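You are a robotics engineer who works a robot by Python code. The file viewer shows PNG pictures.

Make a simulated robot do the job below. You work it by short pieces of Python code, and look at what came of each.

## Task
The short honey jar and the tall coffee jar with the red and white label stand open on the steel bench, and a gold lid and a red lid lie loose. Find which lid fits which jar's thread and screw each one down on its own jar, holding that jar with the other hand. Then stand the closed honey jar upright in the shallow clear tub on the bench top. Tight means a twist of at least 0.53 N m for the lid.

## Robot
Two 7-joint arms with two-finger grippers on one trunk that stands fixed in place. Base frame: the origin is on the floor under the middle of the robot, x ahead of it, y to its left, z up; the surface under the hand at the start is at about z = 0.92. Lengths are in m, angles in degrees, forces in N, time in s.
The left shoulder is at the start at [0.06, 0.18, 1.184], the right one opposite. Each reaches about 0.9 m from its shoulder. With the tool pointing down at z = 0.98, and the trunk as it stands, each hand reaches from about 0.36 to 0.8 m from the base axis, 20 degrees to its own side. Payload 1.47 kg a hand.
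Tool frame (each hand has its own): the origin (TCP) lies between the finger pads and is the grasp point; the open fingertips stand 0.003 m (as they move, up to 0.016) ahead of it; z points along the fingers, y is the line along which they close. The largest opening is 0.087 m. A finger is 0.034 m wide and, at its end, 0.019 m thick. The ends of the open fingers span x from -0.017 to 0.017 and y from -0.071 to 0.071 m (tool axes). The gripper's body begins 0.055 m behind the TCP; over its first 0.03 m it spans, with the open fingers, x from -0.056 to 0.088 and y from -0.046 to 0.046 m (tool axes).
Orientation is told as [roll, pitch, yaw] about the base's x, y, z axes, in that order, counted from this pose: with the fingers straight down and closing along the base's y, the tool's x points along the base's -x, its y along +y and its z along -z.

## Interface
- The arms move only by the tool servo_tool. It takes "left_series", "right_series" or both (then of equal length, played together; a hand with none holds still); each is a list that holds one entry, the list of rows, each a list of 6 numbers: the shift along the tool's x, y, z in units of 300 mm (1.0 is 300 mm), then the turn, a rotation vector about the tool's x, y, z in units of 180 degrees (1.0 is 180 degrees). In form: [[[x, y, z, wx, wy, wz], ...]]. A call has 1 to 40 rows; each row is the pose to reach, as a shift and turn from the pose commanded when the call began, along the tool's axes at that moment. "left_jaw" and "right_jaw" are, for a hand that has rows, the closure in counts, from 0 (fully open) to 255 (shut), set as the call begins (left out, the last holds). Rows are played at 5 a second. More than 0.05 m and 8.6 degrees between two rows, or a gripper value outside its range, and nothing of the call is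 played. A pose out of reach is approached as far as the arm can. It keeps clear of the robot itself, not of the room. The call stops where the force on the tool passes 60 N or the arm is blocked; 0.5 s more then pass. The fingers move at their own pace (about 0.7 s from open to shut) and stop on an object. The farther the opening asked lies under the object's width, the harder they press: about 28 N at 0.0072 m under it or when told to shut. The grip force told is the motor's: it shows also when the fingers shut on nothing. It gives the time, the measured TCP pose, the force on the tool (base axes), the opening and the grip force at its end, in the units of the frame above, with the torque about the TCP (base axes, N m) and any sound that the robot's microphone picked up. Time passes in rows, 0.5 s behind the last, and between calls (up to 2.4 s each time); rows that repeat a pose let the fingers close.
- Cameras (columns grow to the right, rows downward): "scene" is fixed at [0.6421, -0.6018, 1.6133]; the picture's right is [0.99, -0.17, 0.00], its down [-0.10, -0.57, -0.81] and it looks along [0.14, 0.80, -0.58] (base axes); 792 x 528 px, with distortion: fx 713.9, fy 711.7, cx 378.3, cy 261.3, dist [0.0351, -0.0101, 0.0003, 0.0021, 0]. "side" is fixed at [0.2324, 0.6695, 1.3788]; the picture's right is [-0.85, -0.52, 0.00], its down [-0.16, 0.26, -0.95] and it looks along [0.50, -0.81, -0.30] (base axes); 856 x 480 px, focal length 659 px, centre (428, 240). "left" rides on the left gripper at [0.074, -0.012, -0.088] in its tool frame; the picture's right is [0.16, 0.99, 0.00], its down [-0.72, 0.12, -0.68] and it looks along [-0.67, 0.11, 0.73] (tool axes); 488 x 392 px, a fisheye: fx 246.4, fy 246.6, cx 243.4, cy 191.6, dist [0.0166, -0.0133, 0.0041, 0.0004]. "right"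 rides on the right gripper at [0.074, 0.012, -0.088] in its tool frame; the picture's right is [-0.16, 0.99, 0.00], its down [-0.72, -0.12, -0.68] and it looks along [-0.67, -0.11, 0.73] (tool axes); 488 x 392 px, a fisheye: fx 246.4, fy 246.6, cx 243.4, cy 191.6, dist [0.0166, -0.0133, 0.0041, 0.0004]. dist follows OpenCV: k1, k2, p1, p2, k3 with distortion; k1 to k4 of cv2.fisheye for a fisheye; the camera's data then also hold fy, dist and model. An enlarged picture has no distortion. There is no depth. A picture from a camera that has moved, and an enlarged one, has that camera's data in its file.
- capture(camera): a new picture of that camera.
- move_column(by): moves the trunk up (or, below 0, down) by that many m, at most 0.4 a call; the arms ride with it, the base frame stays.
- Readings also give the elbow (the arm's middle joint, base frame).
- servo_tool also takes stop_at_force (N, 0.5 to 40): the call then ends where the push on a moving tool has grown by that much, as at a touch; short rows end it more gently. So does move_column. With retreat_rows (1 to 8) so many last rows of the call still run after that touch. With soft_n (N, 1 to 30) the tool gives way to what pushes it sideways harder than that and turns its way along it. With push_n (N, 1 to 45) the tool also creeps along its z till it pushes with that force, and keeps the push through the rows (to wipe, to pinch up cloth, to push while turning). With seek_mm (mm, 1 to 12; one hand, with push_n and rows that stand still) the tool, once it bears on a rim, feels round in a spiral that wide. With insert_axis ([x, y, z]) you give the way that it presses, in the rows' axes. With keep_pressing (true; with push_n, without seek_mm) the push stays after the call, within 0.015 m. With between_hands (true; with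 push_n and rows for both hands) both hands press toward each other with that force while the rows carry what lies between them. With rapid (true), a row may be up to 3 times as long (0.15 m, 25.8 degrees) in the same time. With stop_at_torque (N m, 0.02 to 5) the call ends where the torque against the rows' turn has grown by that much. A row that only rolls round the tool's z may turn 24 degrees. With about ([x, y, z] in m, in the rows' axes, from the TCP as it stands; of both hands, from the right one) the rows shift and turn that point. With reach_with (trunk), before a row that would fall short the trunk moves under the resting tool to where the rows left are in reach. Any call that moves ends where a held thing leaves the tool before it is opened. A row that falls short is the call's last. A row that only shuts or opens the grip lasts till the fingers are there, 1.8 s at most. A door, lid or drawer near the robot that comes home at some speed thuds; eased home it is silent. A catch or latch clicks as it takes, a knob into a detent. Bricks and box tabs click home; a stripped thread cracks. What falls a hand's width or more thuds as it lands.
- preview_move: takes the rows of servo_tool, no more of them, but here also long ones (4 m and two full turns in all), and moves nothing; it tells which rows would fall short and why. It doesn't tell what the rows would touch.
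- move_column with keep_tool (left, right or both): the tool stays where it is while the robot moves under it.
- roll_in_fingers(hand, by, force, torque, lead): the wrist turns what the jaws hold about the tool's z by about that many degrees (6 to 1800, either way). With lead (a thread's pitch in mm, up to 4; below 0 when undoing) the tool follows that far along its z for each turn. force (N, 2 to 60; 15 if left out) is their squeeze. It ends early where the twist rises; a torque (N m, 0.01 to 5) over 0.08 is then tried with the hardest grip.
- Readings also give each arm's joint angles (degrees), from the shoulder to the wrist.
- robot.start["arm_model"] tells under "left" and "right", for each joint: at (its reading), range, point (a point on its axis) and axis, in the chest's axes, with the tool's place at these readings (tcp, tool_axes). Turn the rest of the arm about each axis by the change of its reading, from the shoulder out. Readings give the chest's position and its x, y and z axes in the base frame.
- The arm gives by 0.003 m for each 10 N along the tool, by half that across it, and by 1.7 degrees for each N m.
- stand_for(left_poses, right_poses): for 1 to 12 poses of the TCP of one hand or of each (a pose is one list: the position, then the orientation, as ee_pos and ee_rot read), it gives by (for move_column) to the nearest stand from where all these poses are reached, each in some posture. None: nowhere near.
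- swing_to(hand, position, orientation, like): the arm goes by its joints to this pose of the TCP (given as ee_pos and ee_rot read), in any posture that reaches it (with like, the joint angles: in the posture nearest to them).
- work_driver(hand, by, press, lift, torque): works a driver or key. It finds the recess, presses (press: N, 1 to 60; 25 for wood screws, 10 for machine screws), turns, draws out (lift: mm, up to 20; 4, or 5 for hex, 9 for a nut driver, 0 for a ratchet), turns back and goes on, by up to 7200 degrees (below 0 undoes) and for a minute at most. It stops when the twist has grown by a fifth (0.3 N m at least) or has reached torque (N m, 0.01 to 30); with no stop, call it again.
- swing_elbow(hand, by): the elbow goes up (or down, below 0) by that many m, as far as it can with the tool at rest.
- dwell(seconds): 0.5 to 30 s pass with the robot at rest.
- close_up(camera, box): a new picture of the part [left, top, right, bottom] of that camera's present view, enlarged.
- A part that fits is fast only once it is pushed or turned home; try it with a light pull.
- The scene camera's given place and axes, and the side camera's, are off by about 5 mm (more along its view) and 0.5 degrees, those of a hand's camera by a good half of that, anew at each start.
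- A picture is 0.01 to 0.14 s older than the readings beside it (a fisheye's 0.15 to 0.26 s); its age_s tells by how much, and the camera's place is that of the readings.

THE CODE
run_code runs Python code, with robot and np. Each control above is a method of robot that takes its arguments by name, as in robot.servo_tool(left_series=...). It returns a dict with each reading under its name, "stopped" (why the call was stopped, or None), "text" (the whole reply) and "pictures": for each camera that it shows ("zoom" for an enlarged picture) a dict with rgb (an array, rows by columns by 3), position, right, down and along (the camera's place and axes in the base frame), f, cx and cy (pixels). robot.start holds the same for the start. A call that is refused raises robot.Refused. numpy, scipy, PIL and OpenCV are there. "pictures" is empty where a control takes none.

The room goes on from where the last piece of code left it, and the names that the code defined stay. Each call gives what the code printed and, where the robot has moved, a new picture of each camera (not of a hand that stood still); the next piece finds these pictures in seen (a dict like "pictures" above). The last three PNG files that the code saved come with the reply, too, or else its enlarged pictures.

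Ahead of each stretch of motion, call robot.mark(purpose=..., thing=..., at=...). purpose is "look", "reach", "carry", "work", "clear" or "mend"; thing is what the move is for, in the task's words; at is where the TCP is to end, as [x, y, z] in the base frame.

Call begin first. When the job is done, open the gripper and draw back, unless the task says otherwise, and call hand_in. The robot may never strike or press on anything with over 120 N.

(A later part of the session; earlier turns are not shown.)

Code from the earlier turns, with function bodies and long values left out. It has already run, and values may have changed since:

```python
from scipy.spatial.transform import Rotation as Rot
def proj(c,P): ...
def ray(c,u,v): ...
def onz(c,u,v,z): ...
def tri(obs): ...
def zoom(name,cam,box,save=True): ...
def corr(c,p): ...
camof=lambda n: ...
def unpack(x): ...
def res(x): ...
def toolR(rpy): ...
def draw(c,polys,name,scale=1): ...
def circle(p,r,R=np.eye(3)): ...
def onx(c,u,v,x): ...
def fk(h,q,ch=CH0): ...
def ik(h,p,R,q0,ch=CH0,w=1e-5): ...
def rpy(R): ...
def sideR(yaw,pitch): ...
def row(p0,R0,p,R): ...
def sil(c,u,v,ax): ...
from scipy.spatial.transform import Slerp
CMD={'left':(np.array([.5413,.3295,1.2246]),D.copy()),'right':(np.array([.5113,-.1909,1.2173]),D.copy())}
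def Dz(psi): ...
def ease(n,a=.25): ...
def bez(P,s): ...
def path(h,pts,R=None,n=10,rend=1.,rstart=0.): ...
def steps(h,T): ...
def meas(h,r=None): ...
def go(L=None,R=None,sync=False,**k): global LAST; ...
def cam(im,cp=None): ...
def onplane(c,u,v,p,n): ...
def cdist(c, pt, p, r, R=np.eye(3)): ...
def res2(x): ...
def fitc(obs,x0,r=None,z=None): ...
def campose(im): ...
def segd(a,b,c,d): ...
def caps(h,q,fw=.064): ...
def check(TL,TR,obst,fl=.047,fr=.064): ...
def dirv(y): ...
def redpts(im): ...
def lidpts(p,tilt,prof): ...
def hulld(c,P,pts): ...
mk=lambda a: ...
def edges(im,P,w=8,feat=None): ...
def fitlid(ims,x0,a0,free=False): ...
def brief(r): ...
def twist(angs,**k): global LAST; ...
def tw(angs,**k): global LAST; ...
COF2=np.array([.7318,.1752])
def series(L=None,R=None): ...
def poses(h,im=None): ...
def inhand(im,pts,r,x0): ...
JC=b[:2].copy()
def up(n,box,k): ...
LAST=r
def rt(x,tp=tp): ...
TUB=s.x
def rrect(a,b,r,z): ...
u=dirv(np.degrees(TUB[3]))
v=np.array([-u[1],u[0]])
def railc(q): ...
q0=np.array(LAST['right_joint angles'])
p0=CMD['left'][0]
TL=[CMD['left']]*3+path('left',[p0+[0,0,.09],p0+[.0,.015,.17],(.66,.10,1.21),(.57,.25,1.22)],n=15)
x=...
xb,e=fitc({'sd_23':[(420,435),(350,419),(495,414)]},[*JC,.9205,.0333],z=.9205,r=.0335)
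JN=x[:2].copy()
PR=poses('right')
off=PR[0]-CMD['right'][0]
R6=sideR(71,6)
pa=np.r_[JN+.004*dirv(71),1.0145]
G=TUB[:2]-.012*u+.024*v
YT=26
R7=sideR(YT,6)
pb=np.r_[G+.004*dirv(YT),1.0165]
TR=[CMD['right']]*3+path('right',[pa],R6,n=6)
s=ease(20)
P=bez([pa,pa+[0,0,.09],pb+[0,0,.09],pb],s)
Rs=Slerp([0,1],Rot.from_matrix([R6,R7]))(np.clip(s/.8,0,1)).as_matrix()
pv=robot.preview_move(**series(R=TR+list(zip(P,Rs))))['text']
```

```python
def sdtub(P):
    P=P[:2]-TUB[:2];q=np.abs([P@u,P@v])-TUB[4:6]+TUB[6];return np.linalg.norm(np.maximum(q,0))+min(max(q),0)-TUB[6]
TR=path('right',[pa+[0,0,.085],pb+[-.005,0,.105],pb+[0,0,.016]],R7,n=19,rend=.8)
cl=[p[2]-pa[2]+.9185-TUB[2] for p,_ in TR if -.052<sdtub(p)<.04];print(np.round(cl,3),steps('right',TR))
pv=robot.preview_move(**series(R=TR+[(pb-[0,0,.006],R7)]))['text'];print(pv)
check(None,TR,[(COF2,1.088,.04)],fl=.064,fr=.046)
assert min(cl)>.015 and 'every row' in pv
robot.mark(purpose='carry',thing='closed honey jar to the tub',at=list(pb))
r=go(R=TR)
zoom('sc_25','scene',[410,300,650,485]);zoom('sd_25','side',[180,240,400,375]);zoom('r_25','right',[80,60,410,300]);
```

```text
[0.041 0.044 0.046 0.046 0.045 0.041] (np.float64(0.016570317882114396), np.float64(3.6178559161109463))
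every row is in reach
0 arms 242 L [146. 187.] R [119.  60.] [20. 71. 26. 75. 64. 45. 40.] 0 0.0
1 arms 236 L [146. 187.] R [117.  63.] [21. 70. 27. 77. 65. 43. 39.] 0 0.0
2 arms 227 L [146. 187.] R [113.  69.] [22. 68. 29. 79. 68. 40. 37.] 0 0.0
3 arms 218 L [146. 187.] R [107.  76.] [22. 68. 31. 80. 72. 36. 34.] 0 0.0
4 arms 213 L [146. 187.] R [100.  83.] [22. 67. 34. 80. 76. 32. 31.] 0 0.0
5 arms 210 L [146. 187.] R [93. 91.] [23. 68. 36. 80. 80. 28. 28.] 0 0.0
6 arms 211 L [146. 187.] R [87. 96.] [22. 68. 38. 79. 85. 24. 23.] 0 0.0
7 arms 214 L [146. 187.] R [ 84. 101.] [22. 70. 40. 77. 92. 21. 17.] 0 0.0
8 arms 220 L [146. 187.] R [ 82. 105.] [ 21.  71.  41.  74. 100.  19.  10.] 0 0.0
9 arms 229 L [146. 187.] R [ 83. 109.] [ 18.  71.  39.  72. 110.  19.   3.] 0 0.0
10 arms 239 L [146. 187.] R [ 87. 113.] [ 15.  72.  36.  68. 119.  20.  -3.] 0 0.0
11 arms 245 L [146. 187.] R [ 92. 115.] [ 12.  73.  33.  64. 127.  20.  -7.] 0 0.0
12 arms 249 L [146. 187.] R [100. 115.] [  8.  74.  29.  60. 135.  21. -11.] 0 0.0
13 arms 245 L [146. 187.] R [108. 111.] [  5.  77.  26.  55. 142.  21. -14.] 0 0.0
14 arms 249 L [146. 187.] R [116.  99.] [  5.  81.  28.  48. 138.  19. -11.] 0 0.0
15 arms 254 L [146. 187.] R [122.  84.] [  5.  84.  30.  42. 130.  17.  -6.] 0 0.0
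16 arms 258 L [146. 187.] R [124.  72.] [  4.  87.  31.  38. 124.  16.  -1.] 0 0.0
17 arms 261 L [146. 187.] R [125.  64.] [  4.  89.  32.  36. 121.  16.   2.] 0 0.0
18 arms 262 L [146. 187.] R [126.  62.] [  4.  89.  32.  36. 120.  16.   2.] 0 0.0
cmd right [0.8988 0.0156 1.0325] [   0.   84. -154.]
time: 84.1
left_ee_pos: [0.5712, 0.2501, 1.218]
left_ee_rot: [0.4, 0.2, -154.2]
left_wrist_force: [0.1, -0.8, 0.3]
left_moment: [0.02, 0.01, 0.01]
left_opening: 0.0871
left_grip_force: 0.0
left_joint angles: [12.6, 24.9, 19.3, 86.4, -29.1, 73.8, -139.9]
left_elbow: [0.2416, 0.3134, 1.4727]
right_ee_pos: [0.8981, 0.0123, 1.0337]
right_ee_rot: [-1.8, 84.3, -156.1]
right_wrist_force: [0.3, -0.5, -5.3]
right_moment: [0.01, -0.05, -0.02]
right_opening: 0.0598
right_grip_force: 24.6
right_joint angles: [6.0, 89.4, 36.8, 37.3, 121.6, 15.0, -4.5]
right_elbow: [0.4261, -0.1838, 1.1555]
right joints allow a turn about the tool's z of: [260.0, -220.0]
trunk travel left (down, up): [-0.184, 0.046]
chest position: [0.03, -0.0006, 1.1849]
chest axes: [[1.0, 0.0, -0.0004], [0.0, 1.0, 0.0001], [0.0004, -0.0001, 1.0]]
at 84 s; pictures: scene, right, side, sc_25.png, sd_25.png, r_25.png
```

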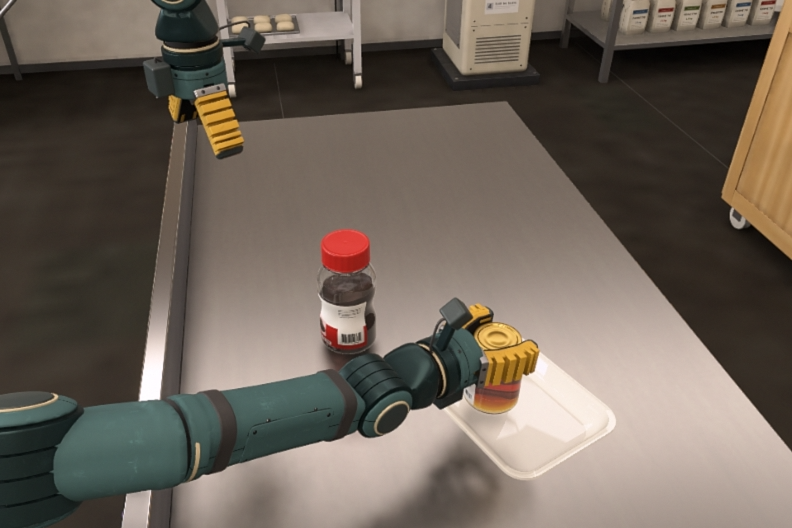

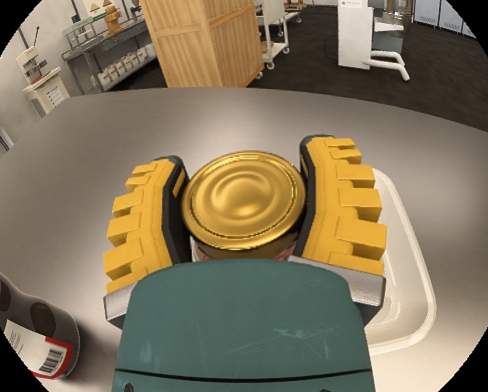

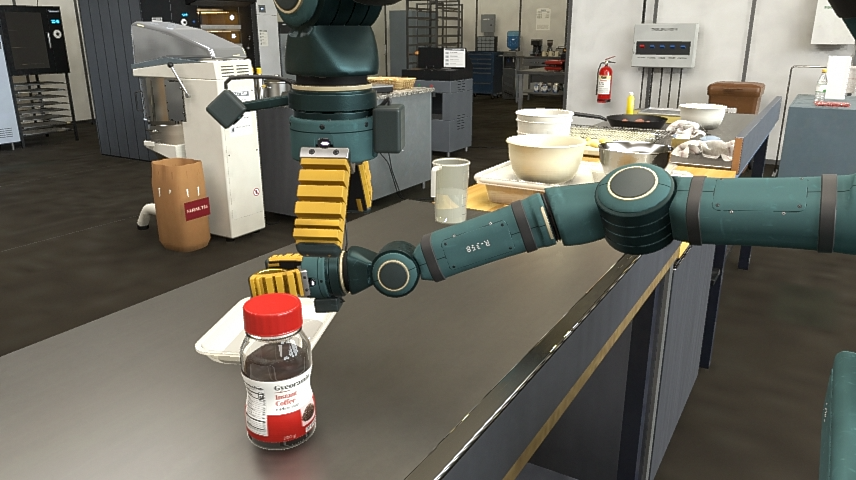

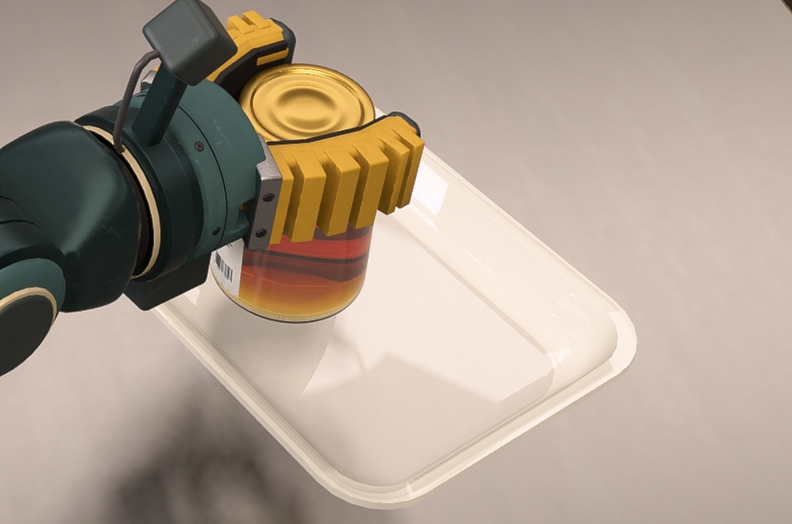

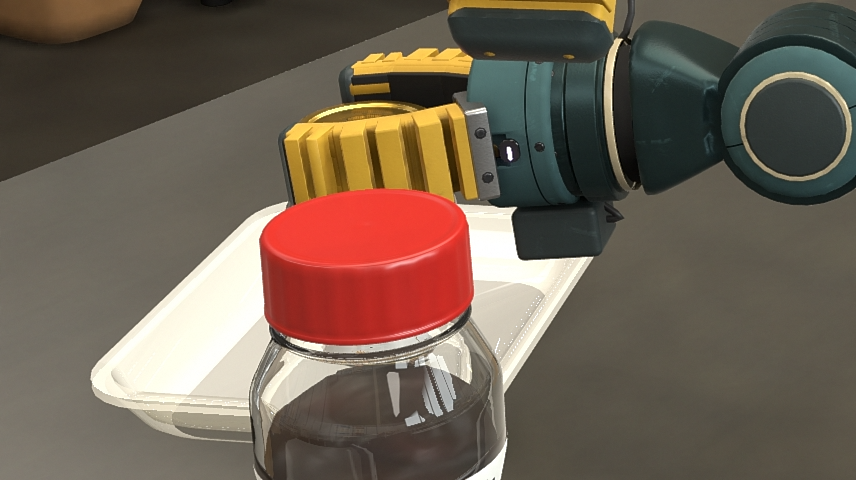

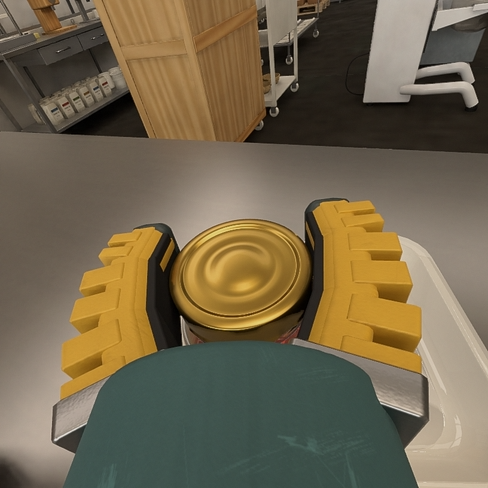

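```python
xb,e=fitc({'sc_25':[(290,323),(240,307),(345,308)]},[*G,.939,.0335],z=.939,r=.0335);d=xb[:2]-TUB[:2];print(xb,d@u,d@v,onz(cam('sc_25'),307,103,1.036))
assert abs(d@u)<.021 and abs(d@v)<.035
robot.mark(purpose='carry',thing='stand the honey jar in the tub',at=list(pb))
r=go(R=[(np.r_[pb[:2],z],R7) for z in [1.029,1.025,1.022,1.0195,1.0175,1.016,1.0145,1.013,1.0115,1.010]],stop_at_force=5)
zoom('sc_26','scene',[410,300,650,485]);zoom('sd_26','side',[180,240,400,375]);
```

```text
[0.8923 0.0129 0.939  0.0335] -0.015067673321922532 0.02424527197722998 [0.8932 0.0149 1.036 ]
cmd right [0.8981 0.014  1.0197] [  -0.6   84.2 -155. ]
time: 86.2
left_ee_pos: [0.5709, 0.2501, 1.218]
left_ee_rot: [0.4, 0.2, -154.2]
left_wrist_force: [-1.4, 1.4, 0.3]
left_moment: [0.02, -0.01, 0.0]
left_opening: 0.0871
left_grip_force: 0.0
left_joint angles: [12.6, 24.9, 19.3, 86.4, -29.1, 73.8, -139.9]
left_elbow: [0.2416, 0.3134, 1.4727]
right_ee_pos: [0.8981, 0.014, 1.0197]
right_ee_rot: [-0.6, 84.2, -155.0]
right_wrist_force: [-0.3, 0.7, -2.1]
right_moment: [-0.02, -0.05, -0.02]
right_opening: 0.0598
right_grip_force: 25.6
right_joint angles: [5.7, 91.5, 37.2, 34.7, 117.1, 15.1, -0.9]
right_elbow: [0.4242, -0.1789, 1.1433]
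right joints allow a turn about the tool's z of: [270.0, -220.0]
trunk travel left (down, up): [-0.184, 0.046]
chest position: [0.0297, -0.0005, 1.1848]
chest axes: [[1.0, 0.0, -0.0001], [0.0, 1.0, 0.0], [0.0001, 0.0, 1.0]]
stopped in row 8 (right hand): the force on the tool changed by as much as was asked; the commanded pose now lies on the row's line, as far along as the tool got
at 86 s; pictures: scene, right, side, sc_26.png, sd_26.png
```

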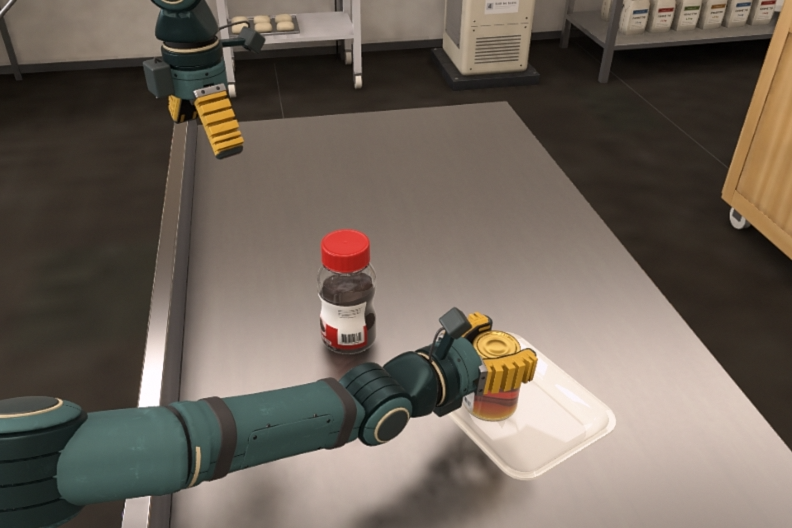

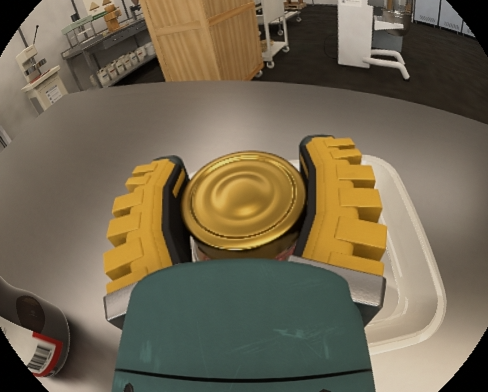

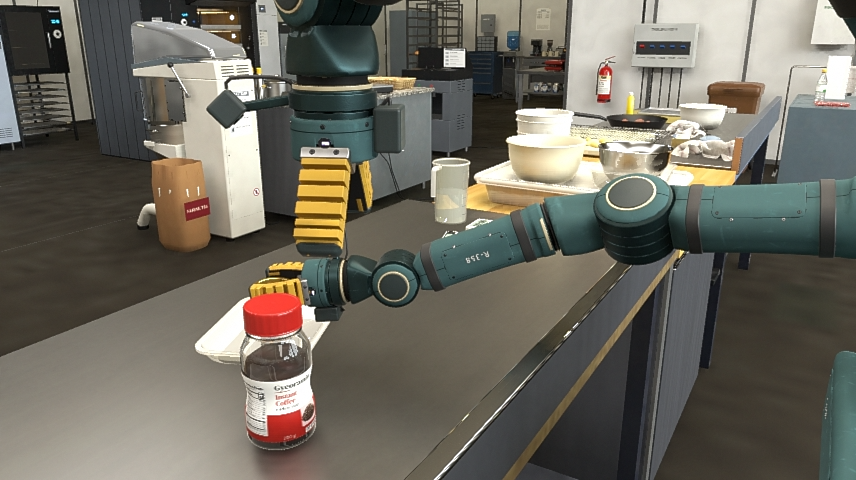

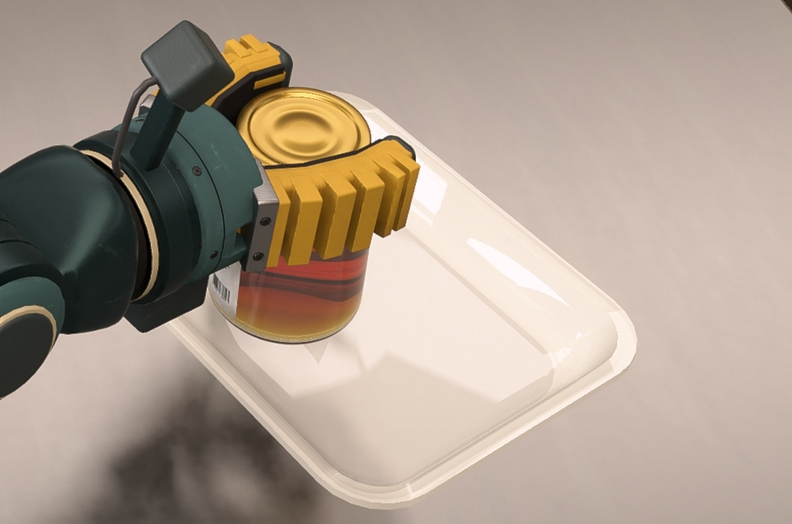

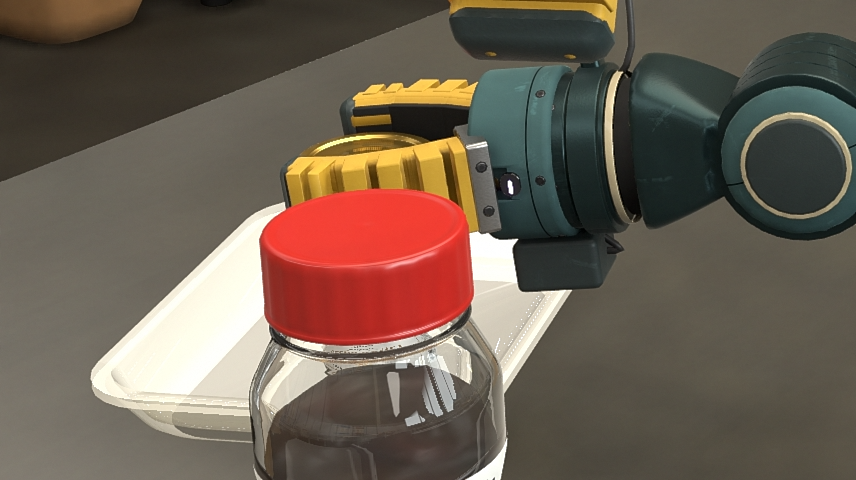

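```python
CMD['right']=(np.r_[pb[:2],1.0195],R7);p0=CMD['right'][0]
end=np.array([.75,-.09,1.15])
TR=[(p0-[0,0,.0007],R7)]*5+path('right',[np.r_[p0[:2]-.07*dirv(YT),1.04],end],sideR(42,10),n=12,rstart=.3)
pv=robot.preview_move(**series(R=TR))['text'];print(pv,steps('right',TR))
check(None,TR,[(COF2,1.088,.04),(np.array([.892,.014]),1.022,.03)],fl=.064,fr=.064)
assert 'every row' in pv
robot.mark(purpose='clear',thing='honey jar',at=list(end))
r=go(R=TR,right_jaw=0)
zoom('sc_27','scene',[400,305,640,490]);zoom('sd_27','side',[140,270,440,456]);zoom('r_27','right',[100,60,400,280]);
```

```text
every row is in reach (np.float64(0.02306909980036273), np.float64(2.398857047930331))
0 arms 268 L [146. 359. 187.] R [110.   5.  47.] [  5.  92.  37.  33. 113.  15.   3.] 0 0.0
1 arms 268 L [146. 359. 187.] R [110.   5.  47.] [  5.  92.  37.  33. 113.  15.   3.] 0 0.0
2 arms 268 L [146. 359. 187.] R [110.   5.  47.] [  5.  92.  37.  33. 113.  15.   3.] 0 0.0
3 arms 268 L [146. 359. 187.] R [110.   5.  47.] [  5.  92.  37.  33. 113.  15.   3.] 0 0.0
4 arms 268 L [146. 359. 187.] R [110.   5.  47.] [  5.  92.  37.  33. 113.  15.   3.] 0 0.0
5 arms 270 L [146. 359. 187.] R [108.   8.  53.] [  6.  90.  36.  38. 121.  16.  -4.] 0 0.0
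6 arms 272 L [146. 359. 187.] R [103.  17.  67.] [  8.  85.  32.  47. 133.  20. -12.] 0 0.0
7 arms 270 L [146. 359. 187.] R [99. 30. 80.] [ 10.  79.  29.  57. 140.  24. -17.] 0 0.0
8 arms 266 L [146. 359. 187.] R [98. 45. 90.] [ 11.  75.  28.  65. 144.  27. -19.] 0 0.0
9 arms 264 L [146. 359. 187.] R [100.  64.  98.] [ 14.  71.  29.  71. 141.  27. -18.] 0 0.0
10 arms 253 L [146. 359. 187.] R [106.  85. 105.] [ 17.  68.  31.  75. 137.  25. -16.] 0 0.0
11 arms 244 L [146. 359. 187.] R [116. 107. 113.] [ 20.  65.  34.  79. 133.  23. -13.] 0 0.0
12 arms 237 L [146. 359. 187.] R [128. 129. 121.] [ 23.  62.  37.  83. 127.  21. -10.] 0 0.0
13 arms 233 L [146. 359. 187.] R [144. 149. 129.] [ 27.  60.  41.  85. 120.  18.  -6.] 0 0.0
14 arms 231 L [146. 359. 187.] R [160. 169. 138.] [ 32.  60.  47.  88. 110.  14.   1.] 0 0.0
15 arms 231 L [146. 359. 187.] R [173. 183. 146.] [34. 58. 49. 89. 99. 12. 11.] 0 0.0
16 arms 231 L [146. 359. 187.] R [178. 188. 149.] [35. 58. 49. 89. 95. 12. 16.] 0 0.0
cmd right [ 0.75 -0.09  1.15] [   0.   80. -138.]
time: 90.5
left_ee_pos: [0.5709, 0.25, 1.2181]
left_ee_rot: [0.4, 0.2, -154.2]
left_wrist_force: [0.4, 0.3, 1.1]
left_moment: [0.03, -0.03, 0.04]
left_opening: 0.0871
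left_grip_force: 0.1
left_joint angles: [12.6, 24.9, 19.3, 86.4, -29.1, 73.7, -139.9]
left_elbow: [0.2422, 0.313, 1.4716]
right_ee_pos: [0.7494, -0.0896, 1.1495]
right_ee_rot: [0.8, 80.4, -137.7]
right_wrist_force: [0.8, 0.0, 0.8]
right_moment: [-0.03, 0.03, -0.01]
right_opening: 0.0869
right_grip_force: 0.1
right_joint angles: [39.4, 63.3, 59.1, 90.1, 107.4, 5.1, -3.9]
right_elbow: [0.3379, -0.4054, 1.2576]
right joints allow a turn about the tool's z of: [230.0, -200.0]
trunk travel left (down, up): [-0.184, 0.046]
chest position: [0.0304, -0.0002, 1.186]
chest axes: [[1.0, 0.0, -0.0001], [0.0, 1.0, 0.0001], [0.0001, -0.0001, 1.0]]
at 90 s; pictures: scene, right, side, sc_27.png, sd_27.png, r_27.png
```

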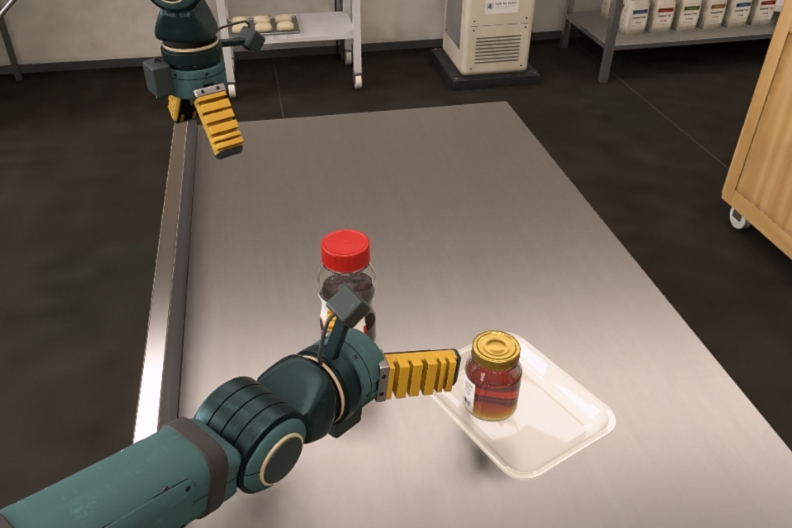

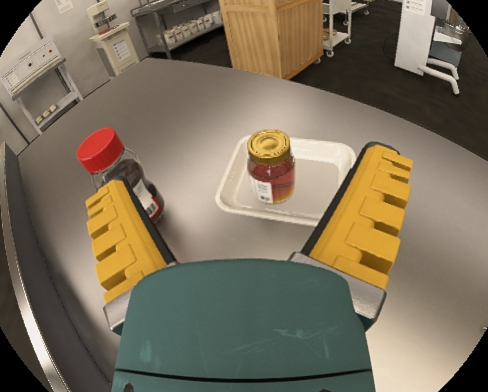

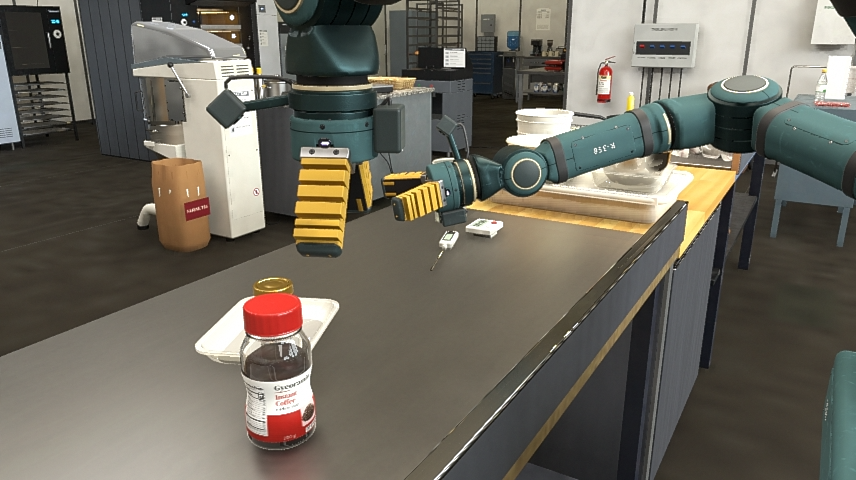

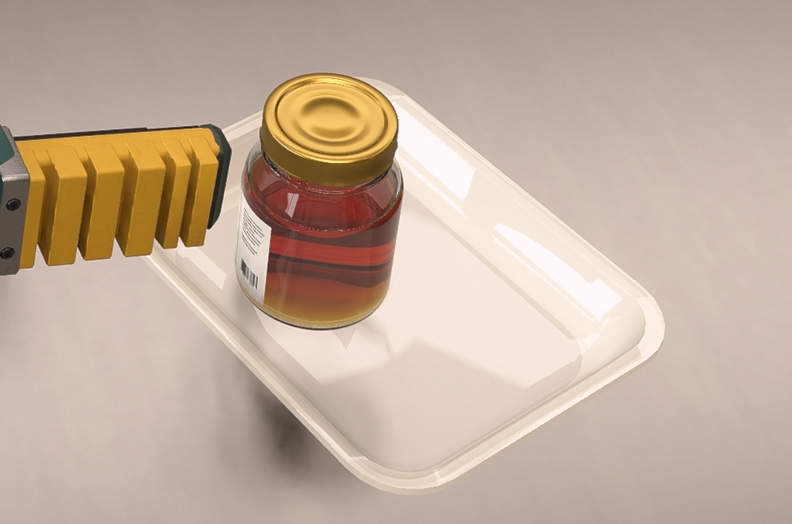

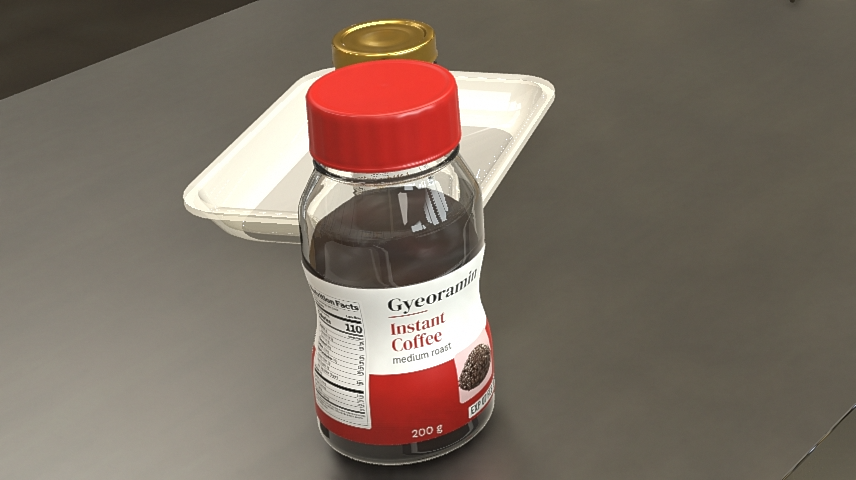

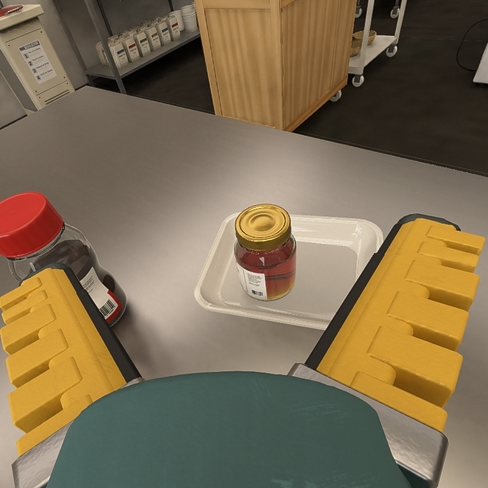

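Request:
hand_in()

```text
Handed in.
```

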